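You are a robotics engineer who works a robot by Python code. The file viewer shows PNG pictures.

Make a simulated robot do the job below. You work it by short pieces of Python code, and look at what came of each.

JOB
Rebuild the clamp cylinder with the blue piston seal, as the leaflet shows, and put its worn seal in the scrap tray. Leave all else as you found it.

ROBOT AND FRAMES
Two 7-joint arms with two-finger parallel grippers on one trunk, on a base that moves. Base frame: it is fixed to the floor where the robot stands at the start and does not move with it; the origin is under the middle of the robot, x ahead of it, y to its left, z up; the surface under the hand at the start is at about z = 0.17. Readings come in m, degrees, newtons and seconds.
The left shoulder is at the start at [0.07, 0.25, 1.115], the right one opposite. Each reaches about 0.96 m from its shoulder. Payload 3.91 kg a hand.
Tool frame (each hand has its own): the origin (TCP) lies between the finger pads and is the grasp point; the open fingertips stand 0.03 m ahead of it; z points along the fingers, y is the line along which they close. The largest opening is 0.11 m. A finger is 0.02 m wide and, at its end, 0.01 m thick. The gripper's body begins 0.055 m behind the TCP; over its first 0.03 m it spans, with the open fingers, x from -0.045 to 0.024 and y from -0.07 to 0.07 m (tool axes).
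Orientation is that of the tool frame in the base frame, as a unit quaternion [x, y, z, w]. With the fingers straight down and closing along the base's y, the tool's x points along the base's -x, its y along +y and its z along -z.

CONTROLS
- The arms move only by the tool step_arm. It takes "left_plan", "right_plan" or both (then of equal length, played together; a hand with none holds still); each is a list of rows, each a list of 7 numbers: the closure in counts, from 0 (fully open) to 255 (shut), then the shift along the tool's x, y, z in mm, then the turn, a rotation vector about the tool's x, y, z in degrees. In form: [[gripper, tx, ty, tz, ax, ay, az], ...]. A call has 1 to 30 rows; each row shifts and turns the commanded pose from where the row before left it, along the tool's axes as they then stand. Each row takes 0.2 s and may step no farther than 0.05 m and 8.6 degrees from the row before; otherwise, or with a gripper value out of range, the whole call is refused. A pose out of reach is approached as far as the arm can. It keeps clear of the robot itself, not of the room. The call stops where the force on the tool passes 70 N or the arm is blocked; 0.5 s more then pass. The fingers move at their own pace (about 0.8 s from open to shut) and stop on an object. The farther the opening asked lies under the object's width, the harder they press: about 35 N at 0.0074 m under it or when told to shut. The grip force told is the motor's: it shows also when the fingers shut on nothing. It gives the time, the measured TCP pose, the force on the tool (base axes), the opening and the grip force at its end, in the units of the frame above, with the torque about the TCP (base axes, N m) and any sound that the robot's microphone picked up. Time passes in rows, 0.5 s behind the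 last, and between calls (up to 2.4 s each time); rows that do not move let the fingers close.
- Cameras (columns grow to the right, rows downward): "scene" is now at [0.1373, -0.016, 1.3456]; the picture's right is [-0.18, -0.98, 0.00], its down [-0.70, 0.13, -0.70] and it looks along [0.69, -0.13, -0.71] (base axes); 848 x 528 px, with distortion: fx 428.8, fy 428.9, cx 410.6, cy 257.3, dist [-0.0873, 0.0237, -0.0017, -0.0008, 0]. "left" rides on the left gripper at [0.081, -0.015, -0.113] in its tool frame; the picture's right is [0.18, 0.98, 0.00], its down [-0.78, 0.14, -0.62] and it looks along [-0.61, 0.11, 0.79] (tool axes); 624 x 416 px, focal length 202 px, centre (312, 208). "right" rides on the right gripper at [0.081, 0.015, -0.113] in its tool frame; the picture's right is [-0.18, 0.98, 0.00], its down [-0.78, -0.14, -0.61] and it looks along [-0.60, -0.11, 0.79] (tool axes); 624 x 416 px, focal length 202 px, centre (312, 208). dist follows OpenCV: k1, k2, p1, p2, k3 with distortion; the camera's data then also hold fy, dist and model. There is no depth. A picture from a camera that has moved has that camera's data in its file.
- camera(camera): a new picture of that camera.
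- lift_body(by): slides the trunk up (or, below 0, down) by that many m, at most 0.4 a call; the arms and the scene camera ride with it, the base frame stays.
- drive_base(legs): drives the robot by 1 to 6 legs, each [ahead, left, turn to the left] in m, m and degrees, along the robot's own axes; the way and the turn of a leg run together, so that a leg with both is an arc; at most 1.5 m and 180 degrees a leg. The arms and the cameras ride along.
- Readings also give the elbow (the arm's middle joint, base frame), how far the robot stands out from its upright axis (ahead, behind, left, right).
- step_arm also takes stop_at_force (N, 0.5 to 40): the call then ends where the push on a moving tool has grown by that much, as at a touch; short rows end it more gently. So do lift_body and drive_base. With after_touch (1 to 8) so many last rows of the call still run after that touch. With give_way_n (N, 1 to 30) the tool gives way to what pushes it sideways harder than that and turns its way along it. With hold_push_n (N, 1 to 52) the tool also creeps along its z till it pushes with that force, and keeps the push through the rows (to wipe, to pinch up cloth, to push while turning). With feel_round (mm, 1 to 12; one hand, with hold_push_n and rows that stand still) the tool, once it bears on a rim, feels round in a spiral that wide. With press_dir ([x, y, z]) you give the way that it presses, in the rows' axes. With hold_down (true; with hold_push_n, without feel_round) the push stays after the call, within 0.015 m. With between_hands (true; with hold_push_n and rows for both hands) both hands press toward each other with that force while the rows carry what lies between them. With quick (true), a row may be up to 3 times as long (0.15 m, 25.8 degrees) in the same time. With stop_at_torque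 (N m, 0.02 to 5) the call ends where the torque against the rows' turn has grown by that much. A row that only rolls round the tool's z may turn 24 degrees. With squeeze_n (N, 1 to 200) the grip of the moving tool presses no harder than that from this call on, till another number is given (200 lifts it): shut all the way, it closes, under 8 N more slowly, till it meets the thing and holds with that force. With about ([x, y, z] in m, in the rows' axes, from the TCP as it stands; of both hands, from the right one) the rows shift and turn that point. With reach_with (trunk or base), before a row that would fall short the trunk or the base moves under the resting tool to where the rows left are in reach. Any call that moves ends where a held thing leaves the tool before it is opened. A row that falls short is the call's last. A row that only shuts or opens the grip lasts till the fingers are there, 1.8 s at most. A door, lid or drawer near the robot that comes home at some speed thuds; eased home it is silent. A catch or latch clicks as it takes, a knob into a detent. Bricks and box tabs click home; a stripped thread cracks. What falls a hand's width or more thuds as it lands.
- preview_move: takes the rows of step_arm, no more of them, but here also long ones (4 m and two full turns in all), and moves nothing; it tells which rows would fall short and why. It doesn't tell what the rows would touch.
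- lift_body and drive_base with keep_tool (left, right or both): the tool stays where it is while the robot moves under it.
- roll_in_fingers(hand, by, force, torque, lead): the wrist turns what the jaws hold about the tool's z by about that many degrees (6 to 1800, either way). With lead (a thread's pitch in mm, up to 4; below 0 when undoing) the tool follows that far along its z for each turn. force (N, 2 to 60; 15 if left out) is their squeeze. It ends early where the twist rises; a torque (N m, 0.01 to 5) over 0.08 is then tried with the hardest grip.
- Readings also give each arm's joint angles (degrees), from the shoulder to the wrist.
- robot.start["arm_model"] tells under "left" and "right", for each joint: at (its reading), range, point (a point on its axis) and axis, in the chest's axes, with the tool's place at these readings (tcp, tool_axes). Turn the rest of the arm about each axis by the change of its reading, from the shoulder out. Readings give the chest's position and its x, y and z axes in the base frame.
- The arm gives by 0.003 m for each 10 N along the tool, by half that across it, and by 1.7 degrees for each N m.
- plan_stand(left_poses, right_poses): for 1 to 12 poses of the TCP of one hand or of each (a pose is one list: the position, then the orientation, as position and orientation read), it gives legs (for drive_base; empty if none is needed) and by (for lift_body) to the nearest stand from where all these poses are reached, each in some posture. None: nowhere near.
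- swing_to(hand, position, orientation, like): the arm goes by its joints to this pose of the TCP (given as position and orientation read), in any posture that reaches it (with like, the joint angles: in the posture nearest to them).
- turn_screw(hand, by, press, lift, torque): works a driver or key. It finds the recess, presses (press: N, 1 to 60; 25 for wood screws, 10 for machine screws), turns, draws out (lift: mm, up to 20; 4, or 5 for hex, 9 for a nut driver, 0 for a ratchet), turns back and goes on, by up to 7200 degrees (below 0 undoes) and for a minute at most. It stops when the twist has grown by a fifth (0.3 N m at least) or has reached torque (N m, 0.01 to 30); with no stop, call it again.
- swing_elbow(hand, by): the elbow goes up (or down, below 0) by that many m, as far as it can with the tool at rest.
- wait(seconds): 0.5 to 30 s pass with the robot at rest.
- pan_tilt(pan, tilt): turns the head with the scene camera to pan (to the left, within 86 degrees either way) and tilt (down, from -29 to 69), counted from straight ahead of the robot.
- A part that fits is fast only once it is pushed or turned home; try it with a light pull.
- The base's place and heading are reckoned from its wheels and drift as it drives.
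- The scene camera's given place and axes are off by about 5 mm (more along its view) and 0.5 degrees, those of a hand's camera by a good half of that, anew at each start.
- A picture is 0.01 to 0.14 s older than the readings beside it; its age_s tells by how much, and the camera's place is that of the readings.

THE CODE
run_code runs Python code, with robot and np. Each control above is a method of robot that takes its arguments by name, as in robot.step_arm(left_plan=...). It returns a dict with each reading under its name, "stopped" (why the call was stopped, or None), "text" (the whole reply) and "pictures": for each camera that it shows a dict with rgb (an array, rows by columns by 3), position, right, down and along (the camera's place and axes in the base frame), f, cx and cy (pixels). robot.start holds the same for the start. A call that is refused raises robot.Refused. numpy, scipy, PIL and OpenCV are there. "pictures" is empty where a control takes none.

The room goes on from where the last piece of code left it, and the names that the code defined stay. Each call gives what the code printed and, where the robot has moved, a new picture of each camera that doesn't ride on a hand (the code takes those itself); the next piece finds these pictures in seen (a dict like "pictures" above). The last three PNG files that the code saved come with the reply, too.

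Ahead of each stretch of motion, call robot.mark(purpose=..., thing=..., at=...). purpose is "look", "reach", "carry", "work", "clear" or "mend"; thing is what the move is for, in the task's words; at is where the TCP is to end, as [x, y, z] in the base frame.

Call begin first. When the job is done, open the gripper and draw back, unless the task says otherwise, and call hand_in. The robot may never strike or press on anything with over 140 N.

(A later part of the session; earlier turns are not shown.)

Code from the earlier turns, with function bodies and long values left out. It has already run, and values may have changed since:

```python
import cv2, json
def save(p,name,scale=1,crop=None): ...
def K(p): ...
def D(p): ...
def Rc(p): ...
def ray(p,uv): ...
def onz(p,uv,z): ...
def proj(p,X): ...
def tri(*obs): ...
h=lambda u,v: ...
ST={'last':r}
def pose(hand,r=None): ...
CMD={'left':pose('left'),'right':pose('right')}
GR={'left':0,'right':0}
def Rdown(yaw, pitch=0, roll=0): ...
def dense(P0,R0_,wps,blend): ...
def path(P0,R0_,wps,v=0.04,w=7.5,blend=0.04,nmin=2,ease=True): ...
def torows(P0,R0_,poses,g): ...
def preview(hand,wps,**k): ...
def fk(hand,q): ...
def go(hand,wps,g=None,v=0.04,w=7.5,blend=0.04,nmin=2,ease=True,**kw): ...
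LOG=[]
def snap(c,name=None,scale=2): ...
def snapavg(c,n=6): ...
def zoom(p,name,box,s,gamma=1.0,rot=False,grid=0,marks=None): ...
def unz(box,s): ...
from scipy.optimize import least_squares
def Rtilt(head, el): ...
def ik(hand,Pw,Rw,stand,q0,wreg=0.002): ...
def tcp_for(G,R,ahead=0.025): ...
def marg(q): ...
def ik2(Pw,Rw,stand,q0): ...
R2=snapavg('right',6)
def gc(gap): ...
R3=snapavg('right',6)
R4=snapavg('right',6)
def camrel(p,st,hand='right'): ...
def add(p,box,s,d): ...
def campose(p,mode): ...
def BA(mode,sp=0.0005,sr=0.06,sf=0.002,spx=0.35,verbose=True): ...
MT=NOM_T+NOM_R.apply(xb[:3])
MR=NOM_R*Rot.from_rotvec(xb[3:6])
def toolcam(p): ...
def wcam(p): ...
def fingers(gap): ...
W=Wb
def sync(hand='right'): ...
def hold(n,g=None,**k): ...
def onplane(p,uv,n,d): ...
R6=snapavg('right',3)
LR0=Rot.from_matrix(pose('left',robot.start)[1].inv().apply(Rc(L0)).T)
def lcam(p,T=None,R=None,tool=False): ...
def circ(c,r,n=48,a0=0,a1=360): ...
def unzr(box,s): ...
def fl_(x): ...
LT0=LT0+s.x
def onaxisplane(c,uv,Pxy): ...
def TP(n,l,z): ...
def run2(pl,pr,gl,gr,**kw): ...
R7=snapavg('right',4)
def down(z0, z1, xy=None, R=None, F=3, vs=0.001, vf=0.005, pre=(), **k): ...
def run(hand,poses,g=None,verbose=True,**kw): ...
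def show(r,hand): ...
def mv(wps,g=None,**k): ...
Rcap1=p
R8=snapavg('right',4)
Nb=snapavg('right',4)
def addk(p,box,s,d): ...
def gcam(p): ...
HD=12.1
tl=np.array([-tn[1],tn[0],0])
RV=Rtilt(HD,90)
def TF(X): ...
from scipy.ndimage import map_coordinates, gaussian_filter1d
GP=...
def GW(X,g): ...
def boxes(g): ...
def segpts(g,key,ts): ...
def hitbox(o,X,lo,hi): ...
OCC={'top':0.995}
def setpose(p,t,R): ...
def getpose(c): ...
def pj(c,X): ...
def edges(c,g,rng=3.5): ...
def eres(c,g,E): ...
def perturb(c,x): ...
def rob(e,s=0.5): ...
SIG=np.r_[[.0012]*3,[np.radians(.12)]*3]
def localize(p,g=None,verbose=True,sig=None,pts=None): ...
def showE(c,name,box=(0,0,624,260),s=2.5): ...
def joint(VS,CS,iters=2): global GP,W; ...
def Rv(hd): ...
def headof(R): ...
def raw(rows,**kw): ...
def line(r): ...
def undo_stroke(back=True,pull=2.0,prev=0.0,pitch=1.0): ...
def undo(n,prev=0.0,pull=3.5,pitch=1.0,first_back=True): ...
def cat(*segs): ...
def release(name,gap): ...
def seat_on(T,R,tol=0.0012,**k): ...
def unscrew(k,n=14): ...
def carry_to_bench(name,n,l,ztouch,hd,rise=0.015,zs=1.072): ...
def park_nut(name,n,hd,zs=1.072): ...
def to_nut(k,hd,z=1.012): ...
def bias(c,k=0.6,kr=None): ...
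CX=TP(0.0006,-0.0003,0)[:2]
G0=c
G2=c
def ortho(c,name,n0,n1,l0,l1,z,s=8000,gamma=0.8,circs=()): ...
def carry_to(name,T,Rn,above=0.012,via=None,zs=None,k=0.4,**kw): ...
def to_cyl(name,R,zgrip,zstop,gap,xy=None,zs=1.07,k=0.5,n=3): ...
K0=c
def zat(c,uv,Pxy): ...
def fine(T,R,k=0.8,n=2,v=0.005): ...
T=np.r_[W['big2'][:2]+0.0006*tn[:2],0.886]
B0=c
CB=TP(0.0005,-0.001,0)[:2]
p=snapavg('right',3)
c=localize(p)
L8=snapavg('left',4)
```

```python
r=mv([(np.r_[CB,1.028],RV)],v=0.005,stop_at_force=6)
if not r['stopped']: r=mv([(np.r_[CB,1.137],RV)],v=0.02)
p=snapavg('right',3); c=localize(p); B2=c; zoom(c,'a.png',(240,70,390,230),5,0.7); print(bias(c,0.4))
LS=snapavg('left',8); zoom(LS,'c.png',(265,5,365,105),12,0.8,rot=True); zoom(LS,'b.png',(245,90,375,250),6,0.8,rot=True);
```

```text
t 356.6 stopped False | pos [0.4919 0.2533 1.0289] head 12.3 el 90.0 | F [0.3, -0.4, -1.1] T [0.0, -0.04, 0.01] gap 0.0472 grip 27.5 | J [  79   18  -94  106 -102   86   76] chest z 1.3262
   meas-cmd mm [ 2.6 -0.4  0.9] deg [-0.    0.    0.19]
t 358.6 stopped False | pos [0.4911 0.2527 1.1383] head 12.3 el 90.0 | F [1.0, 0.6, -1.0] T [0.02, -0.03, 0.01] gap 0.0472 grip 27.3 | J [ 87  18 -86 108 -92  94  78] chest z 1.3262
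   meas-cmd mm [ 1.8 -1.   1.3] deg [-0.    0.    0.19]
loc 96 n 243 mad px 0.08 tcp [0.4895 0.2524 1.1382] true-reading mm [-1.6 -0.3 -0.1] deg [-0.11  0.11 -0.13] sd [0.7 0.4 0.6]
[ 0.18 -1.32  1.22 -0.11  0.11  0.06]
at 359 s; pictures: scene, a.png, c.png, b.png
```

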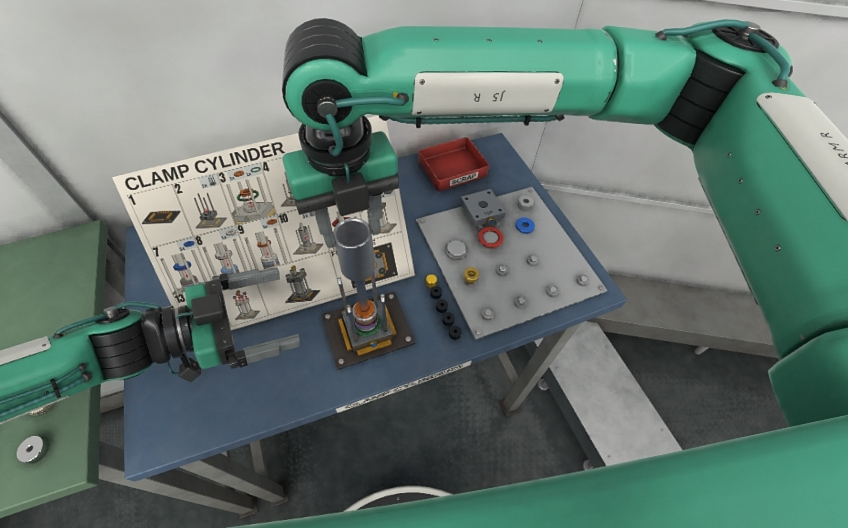

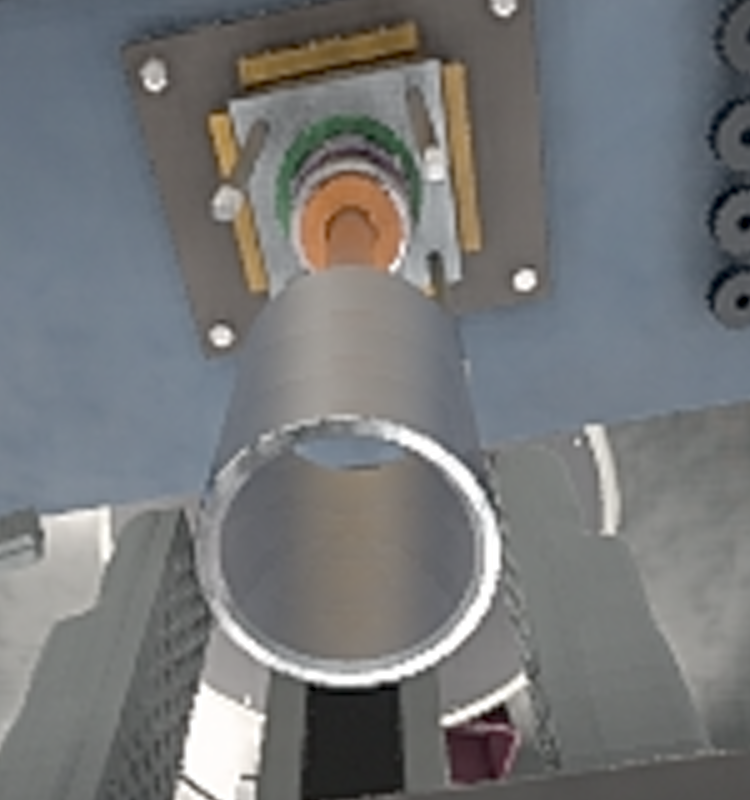

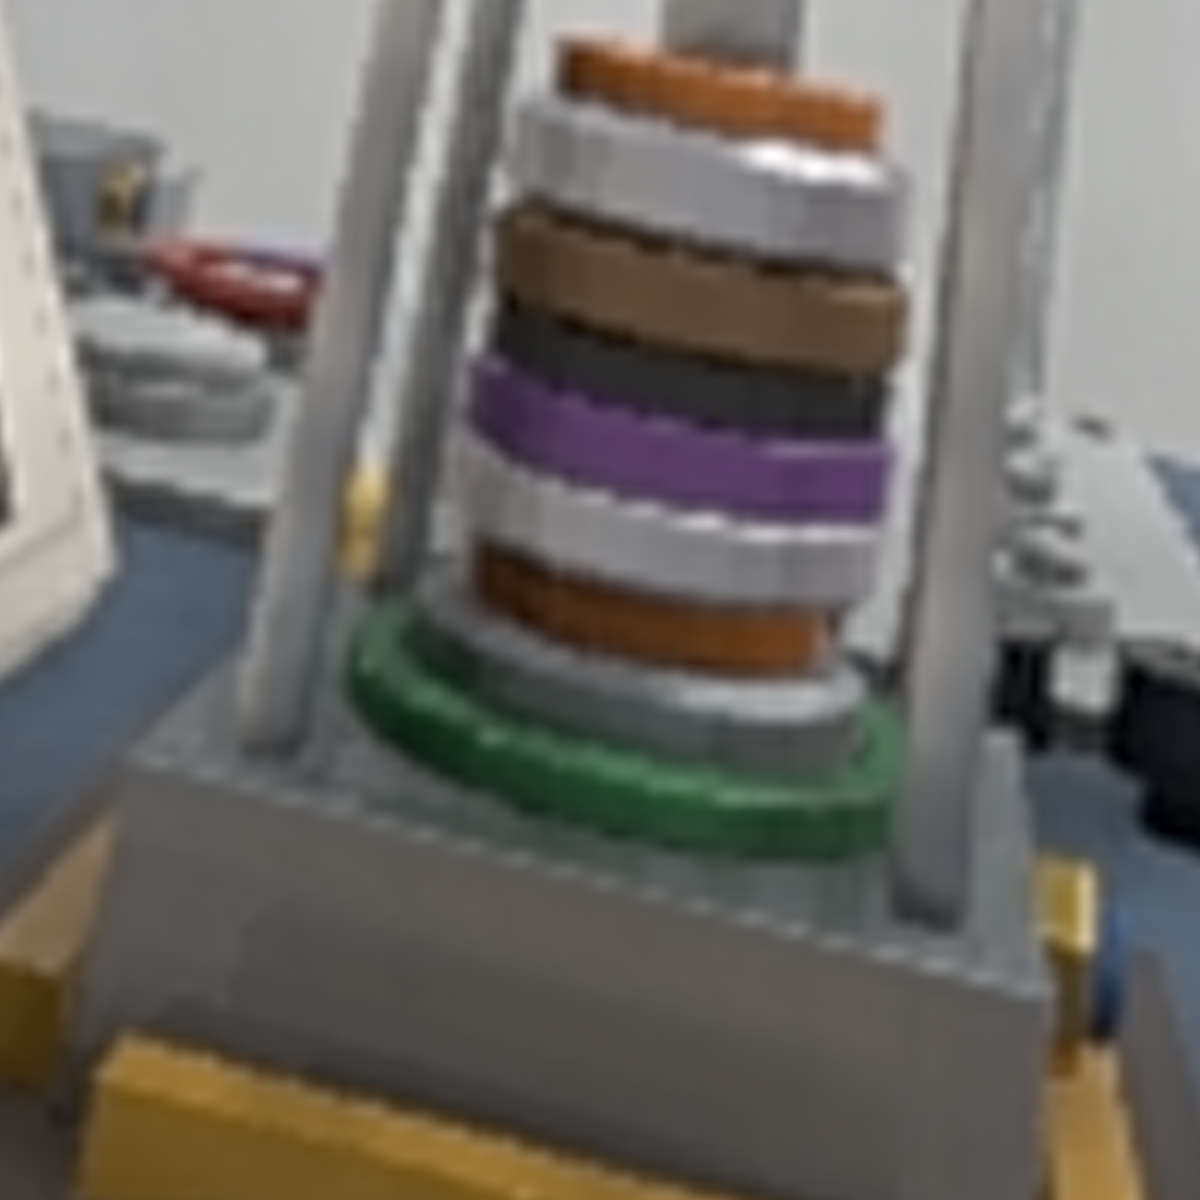

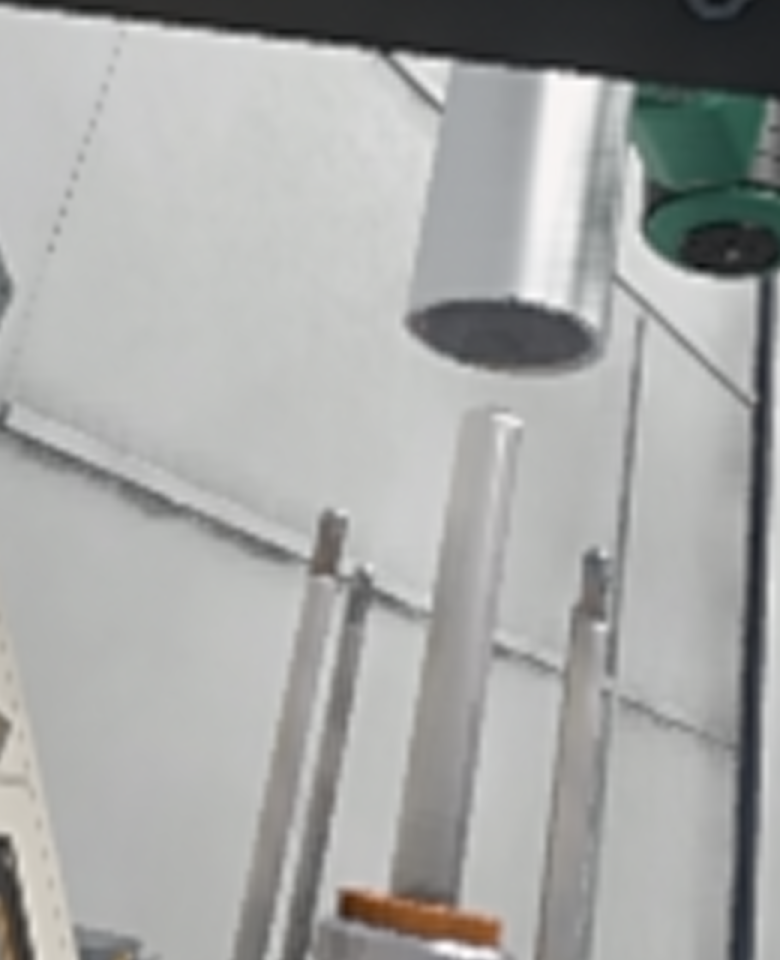

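```python
T=TP(0.058,-0.250,0.944)
c=carry_to('barrel',T,RV,above=0.024,zs=1.10,via=[(TP(0.01,-0.09,1.142),RV)],k=0.6)
zoom(c,'a.png',(220,80,410,230),5,0.7)
r=down(0.949,0.936,T,RV,F=3.5,pre=[(T+[0,0,0.015],RV)])
p=snapavg('right',3); c=localize(p); zoom(c,'b.png',(220,80,410,230),5,0.7);
```

```text
t 361.2 stopped False | pos [0.5994 0.0199 0.9684] head 12.3 el 90.0 | F [-0.3, 0.4, 0.0] T [-0.01, 0.01, 0.01] gap 0.0472 grip 27.8 | J [  74   42  -92   96 -104   78   43] chest z 1.3252
   meas-cmd mm [ 1.7 -2.4  0.4] deg [-0.    0.    0.19]
loc 98 n 219 mad px 0.10 tcp [0.6004 0.0189 0.968 ] true-reading mm [ 1.  -1.  -0.4] deg [ 0.06  0.09 -0.09] sd [0.5 0.3 0.2]
bias [ 2.65 -3.42  0.    0.06  0.09  0.1 ]
t 363.9 stopped True | pos [0.5966 0.0244 0.9445] head 12.3 el 90.0 | F [0.5, 0.5, -0.7] T [-0.04, -0.03, -0.02] gap 0.0472 grip 27.3 | J [  72   41  -93   95 -105   77   44] chest z 1.3251
   >> stopped in row 11 (right hand): the force on the tool changed by as much as was asked; the commanded pose now lies on the row's line, as far along as the tool got
   meas-cmd mm [-1.1  2.1  0. ] deg [-0.    0.    0.19]
loc 99 n 201 mad px 0.08 tcp [0.5977 0.0239 0.9448] true-reading mm [ 1.1 -0.5  0.3] deg [ 0.13  0.12 -0.13] sd [0.4 0.3 0.2]
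at 364 s; pictures: scene, a.png, b.png
```

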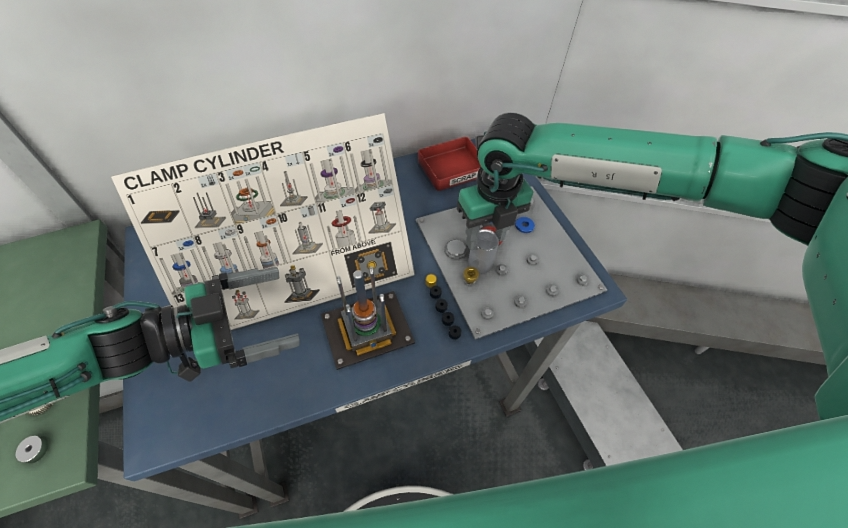

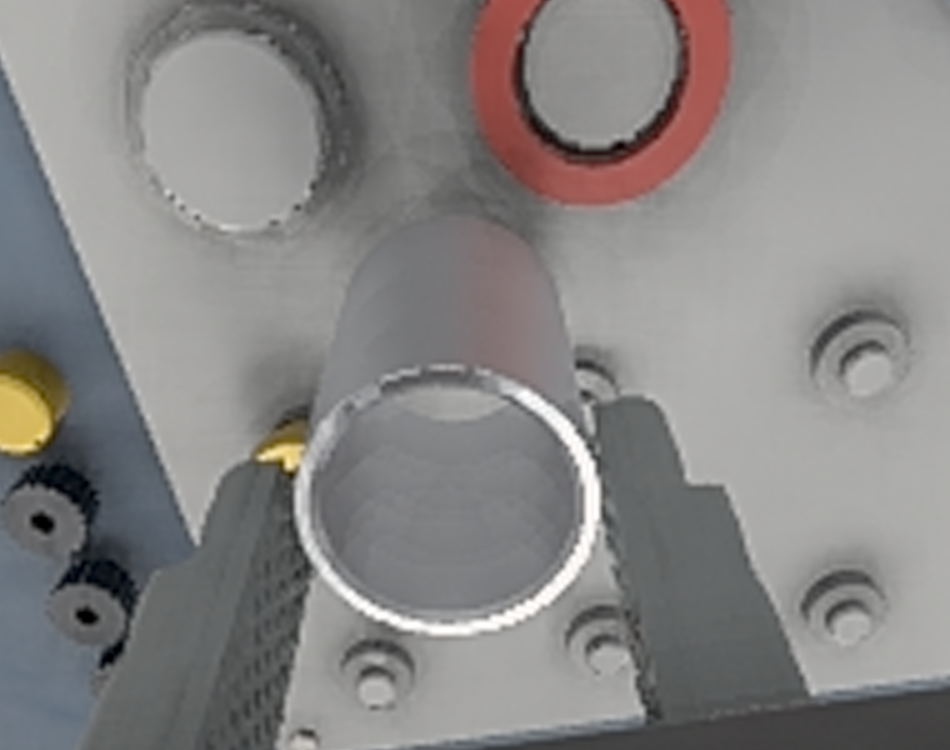

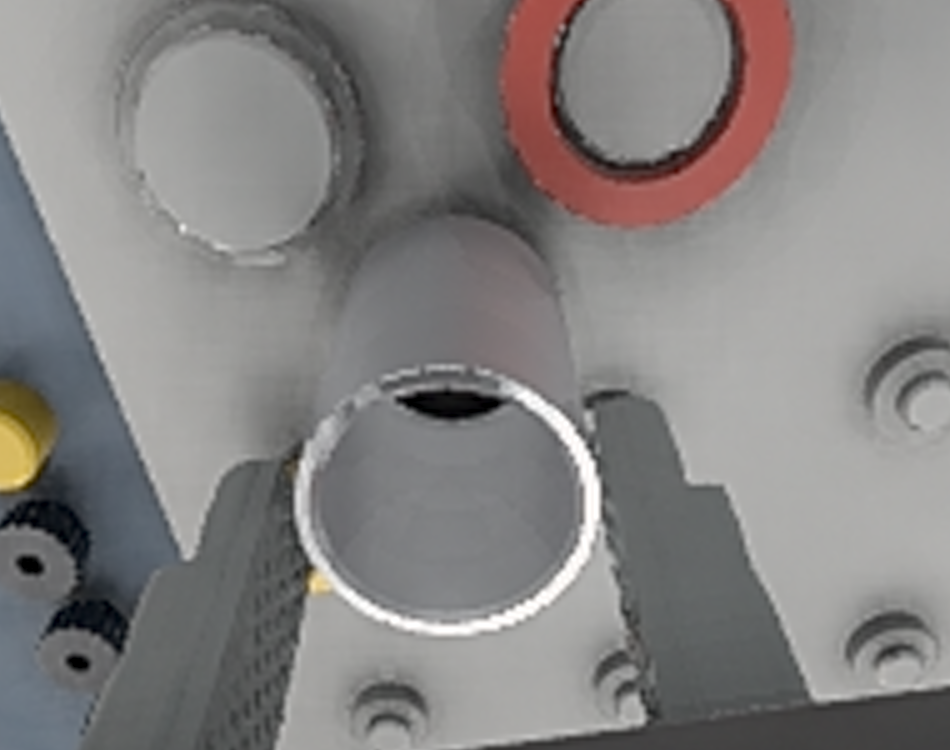

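```python
bias(c,0.5)
c=release('barrel',0.06); B3=c
OCC['top']=0.93
ub=unzr((245,90,375,250),6); uc=unzr((265,5,365,105),12)
tips=[(np.r_[W['nBL'][:2],0.985],np.array(ub(334,512))),(np.r_[W['nFL'][:2],0.985],np.array(ub(597,551))),(np.r_[W['nBR'][:2],0.985],np.array(ub(365,567)))]
cl=localize(LS,pts=tips,sig=np.r_[[.002]*3,[np.radians(.3)]*3]); CL=cl
dirc=(cl['position'][:2]-CX)/np.linalg.norm(cl['position'][:2]-CX)
# silhouettes: left, right, and the near face's top and bottom
for n,l_,r_,t_,b_ in [('bumper',(558,68),(882,128),(725,58),(718,122)),('washer',(508,155),(910,222),(715,137),(708,238)),('worn',(497,255),(905,330),(700,252),(693,347)),('black',(492,335),(886,408),(690,347),(686,415)),('purple',(468,405),(893,480),(680,422),(674,508)),('flange',(455,490),(878,562),(668,512),(660,590))]:
    A=onaxisplane(cl,uc(*l_),CX);Bq=onaxisplane(cl,uc(*r_),CX); rr=np.linalg.norm((A-Bq)[:2])/2
    print(n,'D %.1f'%(2000*rr),'n %.1f'%(1000*TF((A+Bq)/2)[0]),'top %.4f bottom %.4f'%(zat(cl,uc(*t_),CX+rr*dirc),zat(cl,uc(*b_),CX+rr*dirc)))
print('base top',onplane(cl,uc(1045,995),tl,tl[:2]@CX+0.035),onplane(cl,uc(130,760),tl,tl[:2]@CX+0.035),'rod top',onaxisplane(cl,ub(494,411),CX+0.004*dirc),'rod',TF(onaxisplane(cl,ub(491,440),CX)),TF(onaxisplane(cl,ub(428,870),CX)))
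ortho(B2,'a.png',-0.04,0.04,-0.04,0.04,0.92,s=10000,circs=[(*TF(np.r_[CX,0])[:2],0.0165),(*TF(np.r_[CX,0])[:2],0.0075)]);
```

```text
loc 100 n 195 mad px 0.10 tcp [0.5974 0.0248 0.9449] true-reading mm [ 1.   0.6 -0.4] deg [ 0.14  0.07 -0.05] sd [0.4 0.3 0.2]
loc 97 n 91 mad px 0.15 tcp [0.4667 0.3909 0.9879] true-reading mm [-0.3  0.6  0.8] deg [ 0.15 -0.03  0.34] sd [0.5 0.4 0.5]
bumper D 31.0 n 0.3 top 0.9208 bottom 0.9157
washer D 37.9 n 0.2 top 0.9147 bottom 0.9071
worn D 37.9 n -0.4 top 0.9060 bottom 0.8991
black D 36.2 n -0.4 top 0.8989 bottom 0.8941
purple D 38.5 n -0.5 top 0.8937 bottom 0.8878
flange D 37.9 n -0.3 top 0.8874 bottom 0.8821
base top [0.4487 0.2815 0.8675] [0.5158 0.2959 0.8672] rod top [0.4873 0.258  1.0176] rod [-0.0006 -0.0004  1.0121] [-0.0001 -0.0003  0.9253]
at 365 s; pictures: scene, a.png
```

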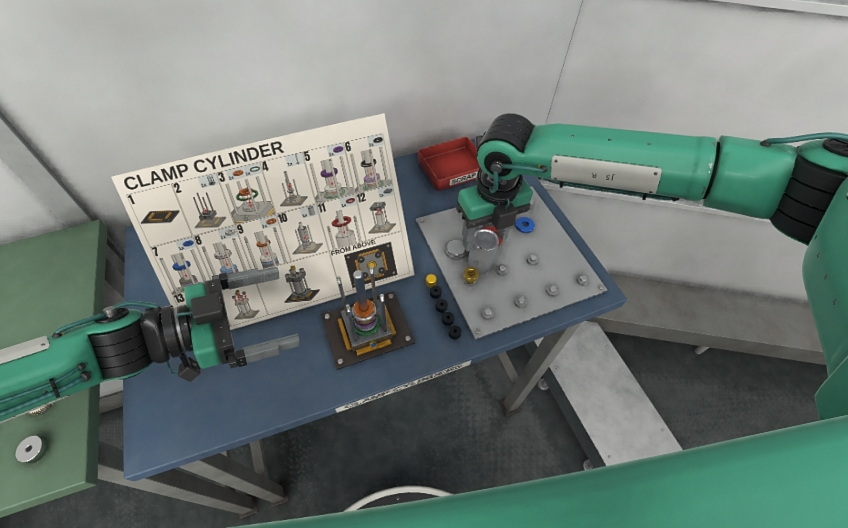

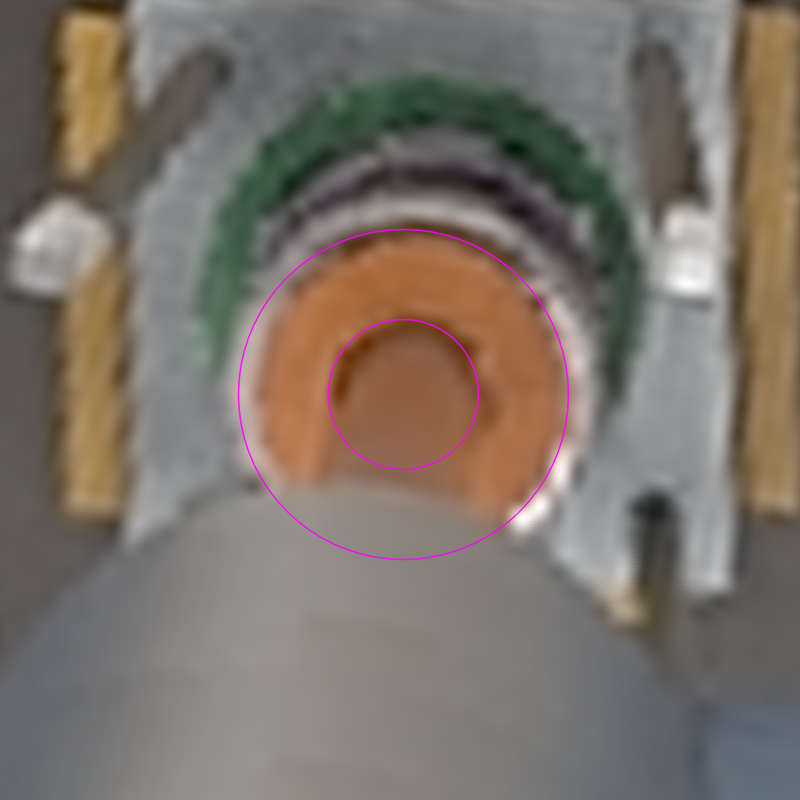

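```python
EL=35; HC=HD+45; RD=Rtilt(HC,EL)
def dvec(hd): return np.array([np.cos(np.radians(hd)),np.sin(np.radians(hd)),0])
CORN=np.array([-0.01,0,0.03])
def tcp_c(xy,z,R,s=0.0007):
    d=R.apply([0,0,1]); d=np.r_[d[:2]/np.linalg.norm(d[:2]),0]; return np.r_[np.array(xy)[:2],z]+s*d-R.apply(CORN)
CR=TP(0.0,-0.001,0)[:2]
P0=CMD['right'][0]
wps=[(P0+[0,0,0.06],RV),(np.array([0.50,0.07,1.02]),Rtilt(40,58)),(tcp_c(CR,0.93,RD,-0.085),RD),(tcp_c(CR,0.9165,RD,-0.055),RD)]
RP=Rtilt(35,EL)
more=[(tcp_c(CR,0.9165,RD),RD),(tcp_c(CR,1.04,RD),RD),(tcp_c(W['p2'],0.95,RP),RP),(tcp_c(W['p2'],0.853,RP),RP),(tcp_c(W['p2'],0.97,RP),RP),(tcp_c(TP(0.325,-0.305,0),0.88,Rtilt(30,50)),Rtilt(30,50)),(tcp_c(W['blue'],0.95,RP),RP),(tcp_c(W['blue'],0.853,RP),RP),(tcp_c(W['blue'],1.0,RP),RP),(tcp_c(CR,1.04,RD),RD),(tcp_c(CR,0.9,RD),RD)]
rows=torows(*CMD['right'],wps+more,0); print(robot.preview_move(right_plan=rows)['text'])
ps=path(*CMD['right'],wps,w=8,blend=[0.03,0.05,0.02]); print(len(ps),robot.preview_move(right_plan=torows(*CMD['right'],ps,0))['text'])
q=np.array(ST['last']['right_joint angles'])
for Pw,Rw in wps+more:
    q,e,pts=ik2(Pw,Rw,(0.0087,0.2388,-0.3,1.325),q); print(np.round(q),'%.3f'%e,np.round(pts[3],2))
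```

```text
every row is in reach
14 every row is in reach
[  84.   41. -102.   97.  -96.   75.   45.] 0.000 [ 0.38 -0.26  1.29]
[  61.   56.  -83.  128. -131.   59.   37.] 0.001 [ 0.28 -0.33  1.21]
[   4.   37.  -40.  127. -143.   48.   -7.] 0.003 [ 0.11 -0.24  1.  ]
[  -1.   24.  -31.  123. -143.   55.  -20.] 0.002 [ 0.08 -0.16  0.95]
[   7.   21.  -39.  117. -147.   54.  -13.] 0.003 [ 0.14 -0.14  0.95]
[  28.   29.  -50.  128. -144.   63.   11.] 0.003 [ 0.25 -0.2   1.02]
[ -14.   37.   -2.  126. -130.   50.  -16.] 0.001 [ 0.01 -0.25  1.01]
[ -16.   33.   -7.  114. -128.   40.  -28.] 0.001 [-0.   -0.23  1.  ]
[ -13.   39.   -2.  128. -130.   52.  -13.] 0.001 [ 0.02 -0.26  1.02]
[  56.   19.  -55.   43. -114.   43.  -20.] 0.002 [ 0.4  -0.13  1.12]
[  21.   51.  -30.   96. -110.   38.  -20.] 0.001 [ 0.18 -0.32  1.09]
[  20.   47.  -36.   86. -103.   28.  -32.] 0.000 [ 0.18 -0.3   1.07]
[  30.   59.  -39.  101. -108.   35.  -11.] 0.000 [ 0.19 -0.35  1.14]
[  30.   31.  -52.  128. -144.   61.   13.] 0.002 [ 0.26 -0.2   1.03]
[   6.   20.  -39.  115. -147.   52.  -15.] 0.004 [ 0.13 -0.14  0.95]
at 365 s; pictures: scene
```

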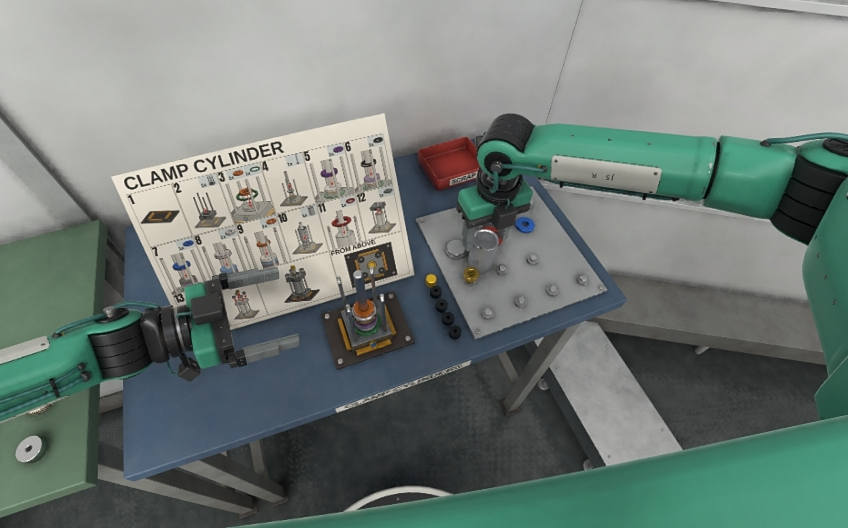

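```python
robot.mark(purpose="reach",thing="orange bumper",at=tcp_c(CR,0.9165,RD).tolist())
ps=path(*CMD['right'],wps,w=7,v=0.035,blend=[0.03,0.05,0.02])
r=run('right',ps,[GR['right'] if i<3 else gc(0.041) for i in range(len(ps))]); print(r['right_elbow'])
p=snapavg('right',4); c=localize(p); print(bias(c,0.4)); T0=c; showE(c,'a.png',(0,0,624,300),2.4)
zoom(c,'b.png',(240,40,390,230),6,0.7,marks=[pj(c,circ(np.r_[CR,0.921],0.0155))[0],pj(c,circ(np.r_[CR,1.019],0.0055))[0]]);
```

```text
t 368.9 stopped False | pos [0.4498 0.1941 0.9409] head 57.0 el 34.8 | F [-0.1, 0.5, 0.5] T [0.03, 0.03, 0.02] gap 0.0413 grip 0.0 | J [  37   47  -80  123 -163   34   34] chest z 1.3245
   meas-cmd mm [ 1.1  2.5 -1. ] deg [-0.01 -0.35 -0.08]
[0.2541, -0.2894, 1.0976]
loc 101 n 69 mad px 0.10 tcp [0.4499 0.1938 0.9403] true-reading mm [ 0.1 -0.3 -0.6] deg [ 0.06  0.14 -0.05] sd [0.5 0.5 0.5]
[ 1.16  2.14 -1.57  0.05 -0.21 -0.13]
at 369 s; pictures: scene, a.png, b.png
```

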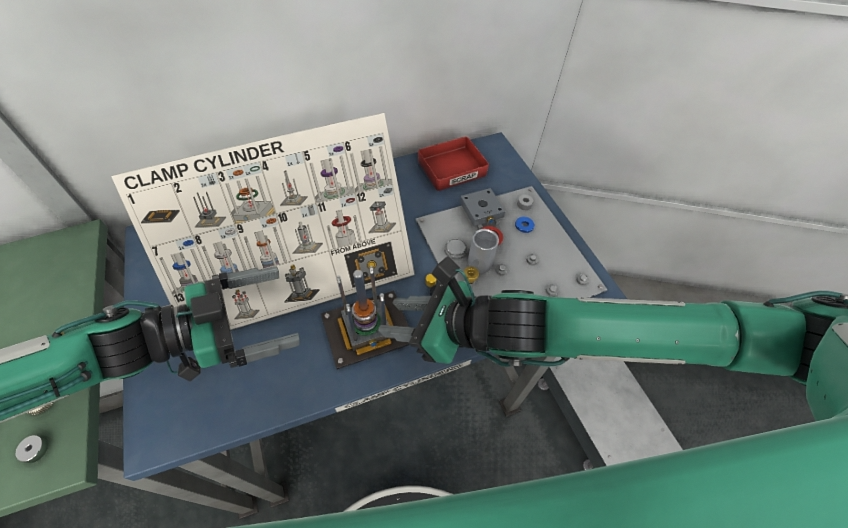

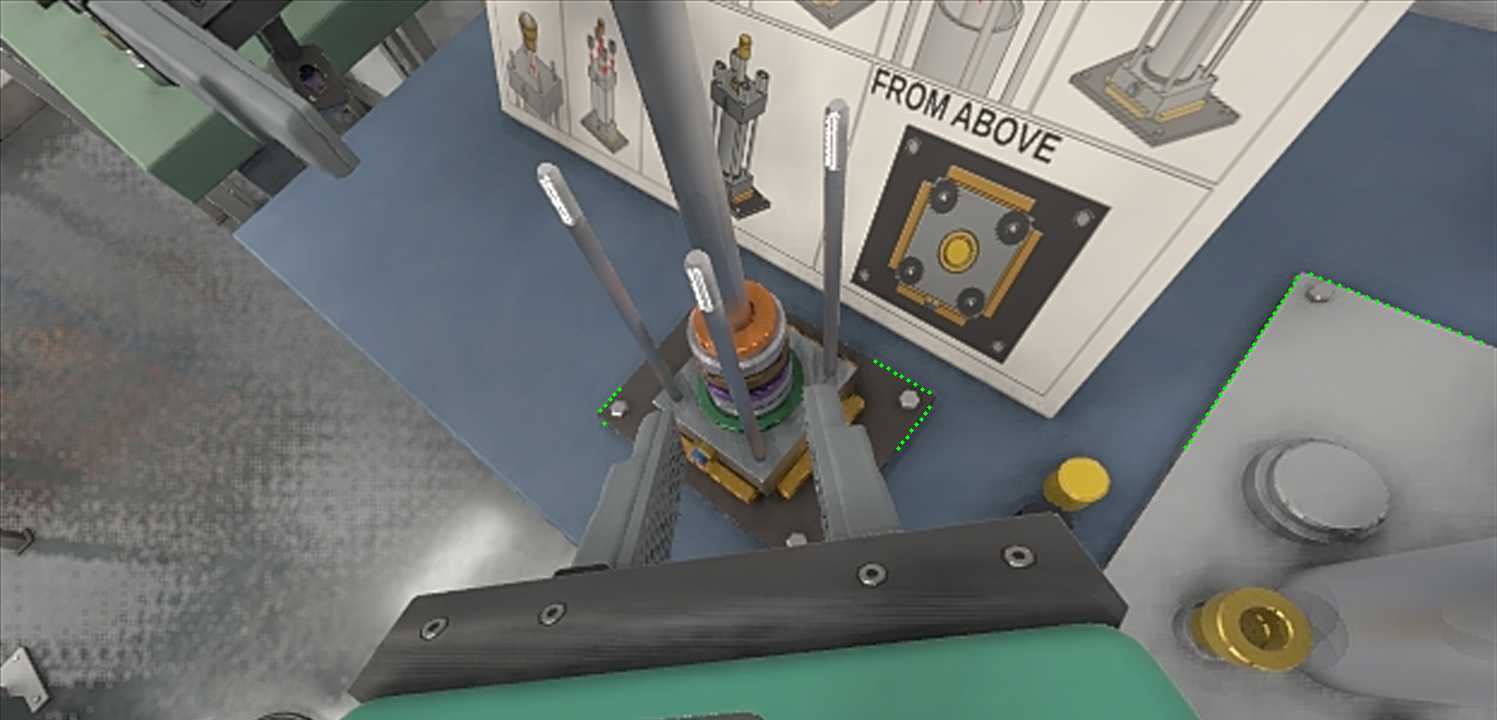

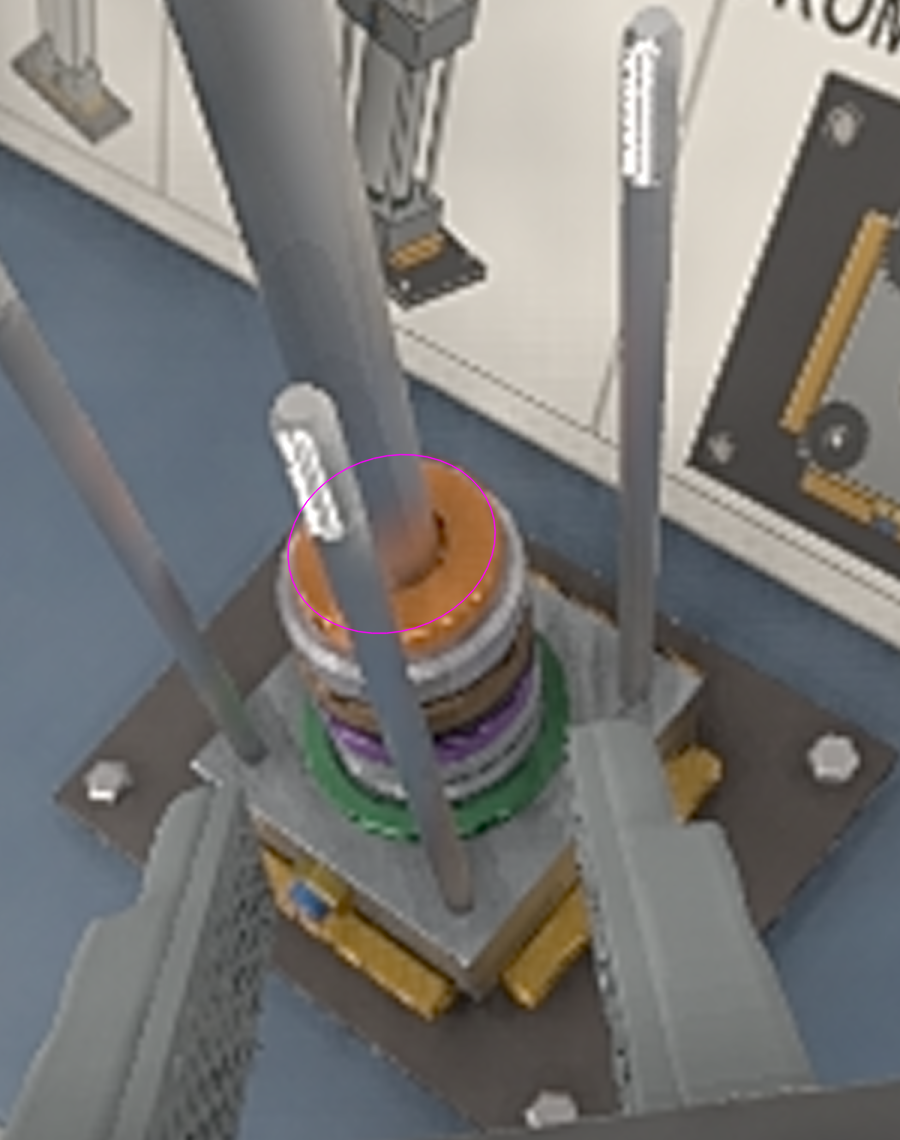

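```python
sqBL,sqBR,sqTR=np.array([0.5688,0.2739,0.8563]),np.array([0.586,0.1869,0.8565]),np.array([0.6206,0.195,0.9126]); sqTL=sqBL+sqTR-sqBR; sqC=(sqBL+sqTR)/2
lfBR=np.array([0.5873,0.1543,0.8437]); lfTR=np.array([0.7318,0.1873,1.105]); lfBL=lfBR+0.44*tl
# end points, a point on the bright side
XS=[[sqBL,sqBR,2*(sqBL+sqBR)/2-sqC],[sqBR,sqTR,(sqBR+sqTR)-sqC],[sqTR,sqTL,(sqTR+sqTL)-sqC],[sqTL,sqBL,(sqTL+sqBL)-sqC],[lfBR,lfBL,sqC]]
def xedges(c,XS,rng):
    im=c.get('f32',c['rgb'].astype(np.float32)).mean(2); oc=TF(c['position']); hand=c['cam']; gap=c['state'][hand+'_finger_gap']
    t,R=getpose(c); Rt=R*(MR if hand=='right' else LR0).inv(); T0_=MT if hand=='right' else LT0; Pt=t-Rt.apply(T0_); out=[]
    for i,(A,Bq,I) in enumerate(XS):
        n=int(np.linalg.norm(Bq-A)/(0.004 if i<4 else 0.008)); ts=(np.arange(n)+1)/(n+1); X=A+ts[:,None]*(Bq-A); Xt=TF(X)
        uv,z=pj(c,X); tg=pj(c,X+1e-3*(Bq-A))[0]-uv; tg/=np.linalg.norm(tg,axis=1)[:,None]; nr=np.c_[-tg[:,1],tg[:,0]]
        e=(Bq-A)/np.linalg.norm(Bq-A); dI=(I-A)-((I-A)@e)*e; sg=((pj(c,X+0.002*dI/np.linalg.norm(dI))[0]-uv)*nr).sum(1); nr*=np.sign(sg)[:,None]
        ok=(z>0.03)&(uv[:,0]>6)&(uv[:,0]<617)&(uv[:,1]>6)&(uv[:,1]<409)&(np.abs(sg)>0.7)
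        ok&=~hitbox(oc,Xt,(-.04,-.04,.846),(.04,.04,OCC['top']))&~hitbox(oc,Xt,(-.012,-.012,.87),(.012,.012,1.03))
        Xl=Rt.inv().apply(X-Pt); ok&=~hitbox(T0_,Xl,(-.05,-.075,-.2),(.027,.075,-.05))&~hitbox(T0_,Xl,(-.014,-gap/2-.018,-.06),(.014,gap/2+.018,.034))
        if not ok.any(): continue
        d=np.arange(-rng-1,rng+1.01,0.25); pr=0
        for k in (-1,0,1):
            S=uv[ok,None]+nr[ok,None]*d[None,:,None]+k*tg[ok,None]; pr=pr+map_coordinates(im,[S[...,1],S[...,0]],order=1,mode='nearest')/3
        gr=gaussian_filter1d(pr,2.5,axis=1,order=1)*4; j=gr[:,4:-4].argmax(1)+4; ii=np.arange(len(j)); gm=gr[ii,j]
        den=gr[ii,j-1]-2*gm+gr[ii,j+1]; off=d[j]+0.125*(gr[ii,j-1]-gr[ii,j+1])/np.where(den<0,den,-1e9); good=(gm>20)&(j>4)&(j<len(d)-5)
        if good.any(): out.append((i,ts[ok][good],(uv[ok]+nr[ok]*off[:,None])[good],nr[ok][good]))
    return out
def xres(c,XS,E): return np.concatenate([((pj(c,XS[i][0]+ts[:,None]*(XS[i][1]-XS[i][0]))[0]-uv)*nr).sum(1) for i,ts,uv,nr in E]) if E else np.zeros(0)
OCC['top']=0.995
CSX=[localize(p,verbose=False) for p in (R2,R3,R4,R6,R7,Rcap1,R8,Nb,LOG[40],LOG[42],LOG[55])]+[G0,G2,K0,B0,B2,T0]
for rng in (5,3,1.5):
    Es=[xedges(c,XS,rng) for c in CSX]; x0=np.array([[a,b] for a,b,_ in XS]).ravel()
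    mk=lambda x:[[a,b,s[2]] for (a,b),s in zip(x.reshape(-1,2,3),XS)]
    s=least_squares(lambda x:np.concatenate([rob(xres(c,mk(x),E),0.7) for c,E in zip(CSX,Es)]+[(x-x0)/0.01]),x0,x_scale=1e-3); XS=mk(s.x)
for i in range(5):
    e=[xres(c,XS,[k for k in E if k[0]==i]) for c,E in zip(CSX,Es)]; print(i,np.round(1000*TF(XS[i][0]),1),np.round(1000*TF(XS[i][1]),1),[round(float(np.median(v)),1) for v in e if len(v)>3])
OCC['top']=0.93
```

```text
0 [ 81.9   2.  853.8] [ 81.6 -86.7 854.1] [0.3, 0.3, -0.1, -0.2, 0.3, 0.1, -0.3, 0.1, -0.0, 0.0, -0.1, -0.2, -0.0, 0.2]
1 [ 82.4 -86.  855.6] [115.7 -86.1 913.5] [-0.1, -0.0, 0.1, 0.1, 0.1, -0.1, 0.0, -0.0, -0.0, 0.2, -0.2, -0.0, 0.0]
2 [116.  -84.9 913.4] [116.1   3.5 913.6] [-0.1, -0.2, -0.3, 0.1, 0.0, 0.3, 0.2, 0.3, 0.2, 0.0]
3 [116.2   1.1 913.9] [ 83.1   1.4 856.3] [0.1, 0.0, -0.1, -0.0, 0.0, -0.1, -0.1, 0.1, 0.1, -0.1, 0.1, -0.1]
4 [  75.8 -118.6  843.7] [ 77.9 321.5 845.7] [-0.1, -0.2, 0.1, 0.1, -0.2, 0.2, 0.1, -0.1, -0.0, 0.1, -0.1, -0.2, -0.1, 0.0, 0.1, -0.2]
at 369 s; pictures: none, as the robot has not moved
```

```python
def localize(p,g=None,verbose=True,sig=None,pts=None):
    g=g or GP; c0=wcam(p) if p['cam']=='right' else lcam(p); x=np.zeros(6); sig=SIG if sig is None else sig
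    for it,rng in enumerate((4,2.5,1.5)):
        cc=perturb(c0,x); E=edges(cc,g,rng); EX=xedges(cc,XS,rng)
        def f(x):
            c=perturb(c0,x); sc=1.0 if it==0 else 0.5; e=[rob(eres(c,g,E),sc)/0.7,rob(xres(c,XS,EX),sc)/0.9,x/sig]
            if pts: e+=[(pj(c,np.array(X))[0]-uv)/0.3 for X,uv in pts]
            return np.concatenate(e)
        s=least_squares(f,x,x_scale=1e-3); x=s.x
    c=perturb(c0,x); e=np.r_[eres(c,g,E),xres(c,XS,EX)]; cov=np.linalg.inv(s.jac.T@s.jac)
    t,R=getpose(c); Rt=R*(MR if p['cam']=='right' else LR0).inv(); c['tcp']=t-Rt.apply(MT if p['cam']=='right' else LT0); c['Rt']=Rt; c['E']=E
    if verbose: print('loc',p['id'],'n',len(e),'mad %.2f'%(np.median(np.abs(e)) if len(e) else -1),'tcp',c['tcp'],'true-read',np.round(1000*(c['tcp']-pose(p['cam'],p['state'])[0]),1),'sd',np.round(1000*np.sqrt(np.diag(cov))[:3],1))
    return c
def corner(c,xy,hd):
    X=c['tcp']+c['Rt'].apply(CORN); d=dvec(hd); e=X-np.r_[np.array(xy)[:2],0]; return 'corner s %.1f left %.1f z %.1f'%(1000*e@d,1000*(e@[-d[1],d[0],0]),1000*X[2])
r=robot.swing_elbow(hand='right',by=-0.11); ST['last']=r; show(r,'right'); print(r['right_elbow'])
p=snapavg('right',3); c=localize(p); print(bias(c,0.6),corner(c,CR,HC))
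c=fine(tcp_c(CR,0.9175,RD,-0.015),RD,k=0.6,n=3,v=0.012); print(corner(c,CR,HC))
zoom(c,'b.png',(250,90,380,230),7,0.7,marks=[pj(c,circ(np.r_[CR,0.921],0.0155))[0],pj(c,circ(np.r_[CR,0.9150],0.019,a0=130,a1=350))[0]]);
L8=snapavg('left',4); zoom(L8,'c.png',(265,45,355,125),11,0.8,rot=True);
```

```text
t 370.4 stopped False | pos [0.4497 0.1942 0.9412] head 57.2 el 34.8 | F [-1.0, 0.1, -0.4] T [-0.01, 0.01, 0.0] gap 0.0413 grip 0.2 | J [   7   34  -44  123 -146   47   -6] chest z 1.3253
[0.1324, -0.2242, 0.9897]
loc 102 n 166 mad 0.06 tcp [0.4494 0.1937 0.941 ] true-read [-0.3 -0.5 -0.2] sd [0.4 0.5 0.4]
[ 0.24  1.21 -0.27  0.04 -0.13  0.06] corner s -52.8 left 0.5 z 915.7
true-target mm/deg [-1.37  0.44 -0.75  0.03 -0.23 -0.05]
corner s -15.3 left 1.3 z 916.8
at 372 s; pictures: scene, b.png, c.png
```

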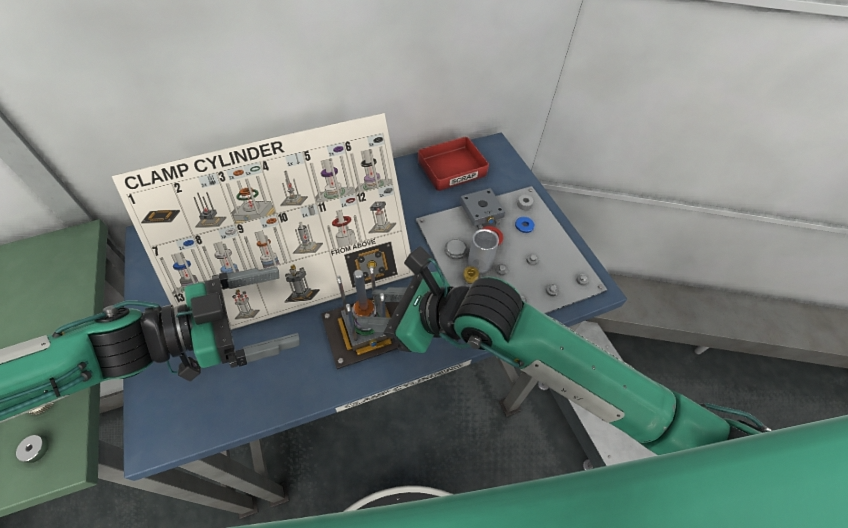

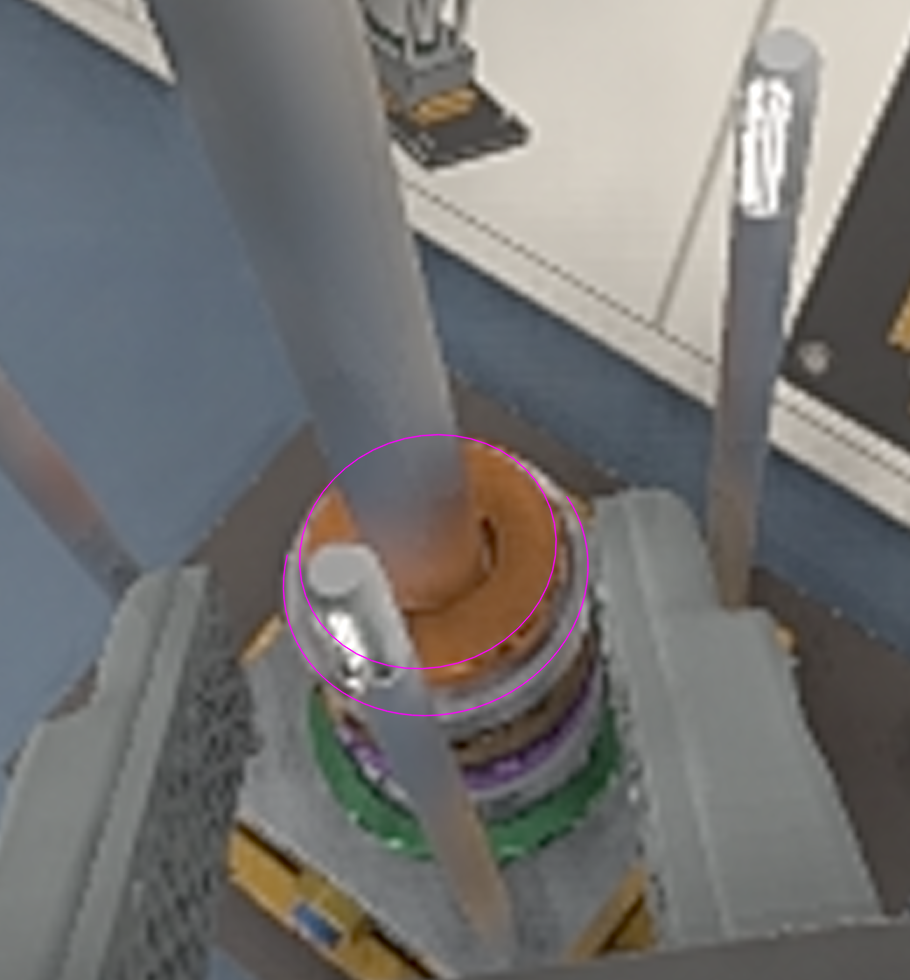

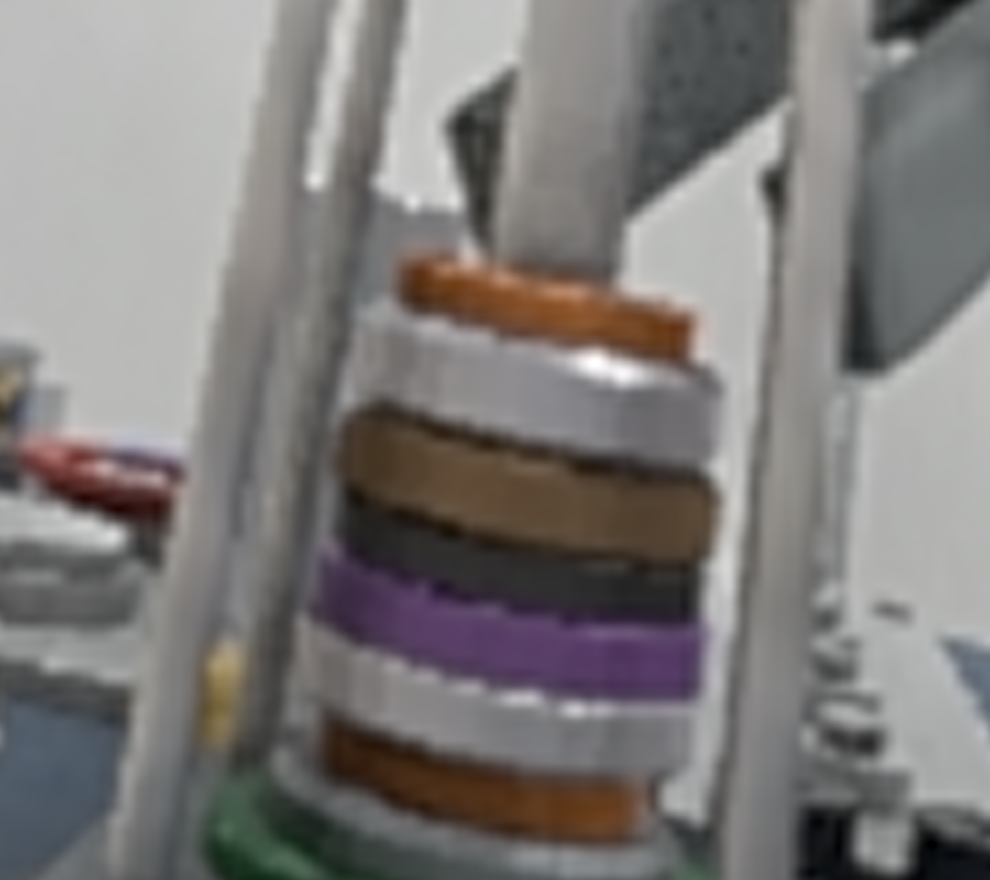

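```python
def leftcam(p):
    # the left hand stands still: carry the reference pose over by the picture's small shift
    g=lambda q:cv2.cvtColor(q['f32'],cv2.COLOR_RGB2GRAY)
    A,Bq=g(LS),g(p); pts=np.array([[270,28],[356,19],[300,20],[352,8],[285,10],[270,45],[340,40],[372,30],[390,50],[400,110],[380,90],[420,80]],np.float32)
    q,st,er=cv2.calcOpticalFlowPyrLK(A.astype(np.uint8),Bq.astype(np.uint8),pts,None,winSize=(13,13),maxLevel=1); d=np.median((q-pts)[:7],0)
    c=dict(CL); c.update(rgb=p['rgb'],f32=p['f32'],cx=CL['cx']+d[0],cy=CL['cy']+d[1]); print('left shift',np.round(d,2)); return c
def sideview(c,name='c.png',box=(265,45,355,125),s=11,extra=()):
    p=snapavg('left',4); cl=leftcam(p); gap=ST['last']['right_finger_gap']
    mk=[pj(cl,c['tcp']+c['Rt'].apply(f))[0] for f in fingers(gap)[0::2]]+[pj(cl,e)[0] for e in extra]
    zoom(p,name,box,s,0.8,rot=True,marks=mk); return cl
cl=sideview(c,extra=[circ(np.r_[CR,0.9155],0.019,a0=20,a1=190)])
```

```text
left shift [ 0.34 -0.27]
at 372 s; pictures: c.png
```

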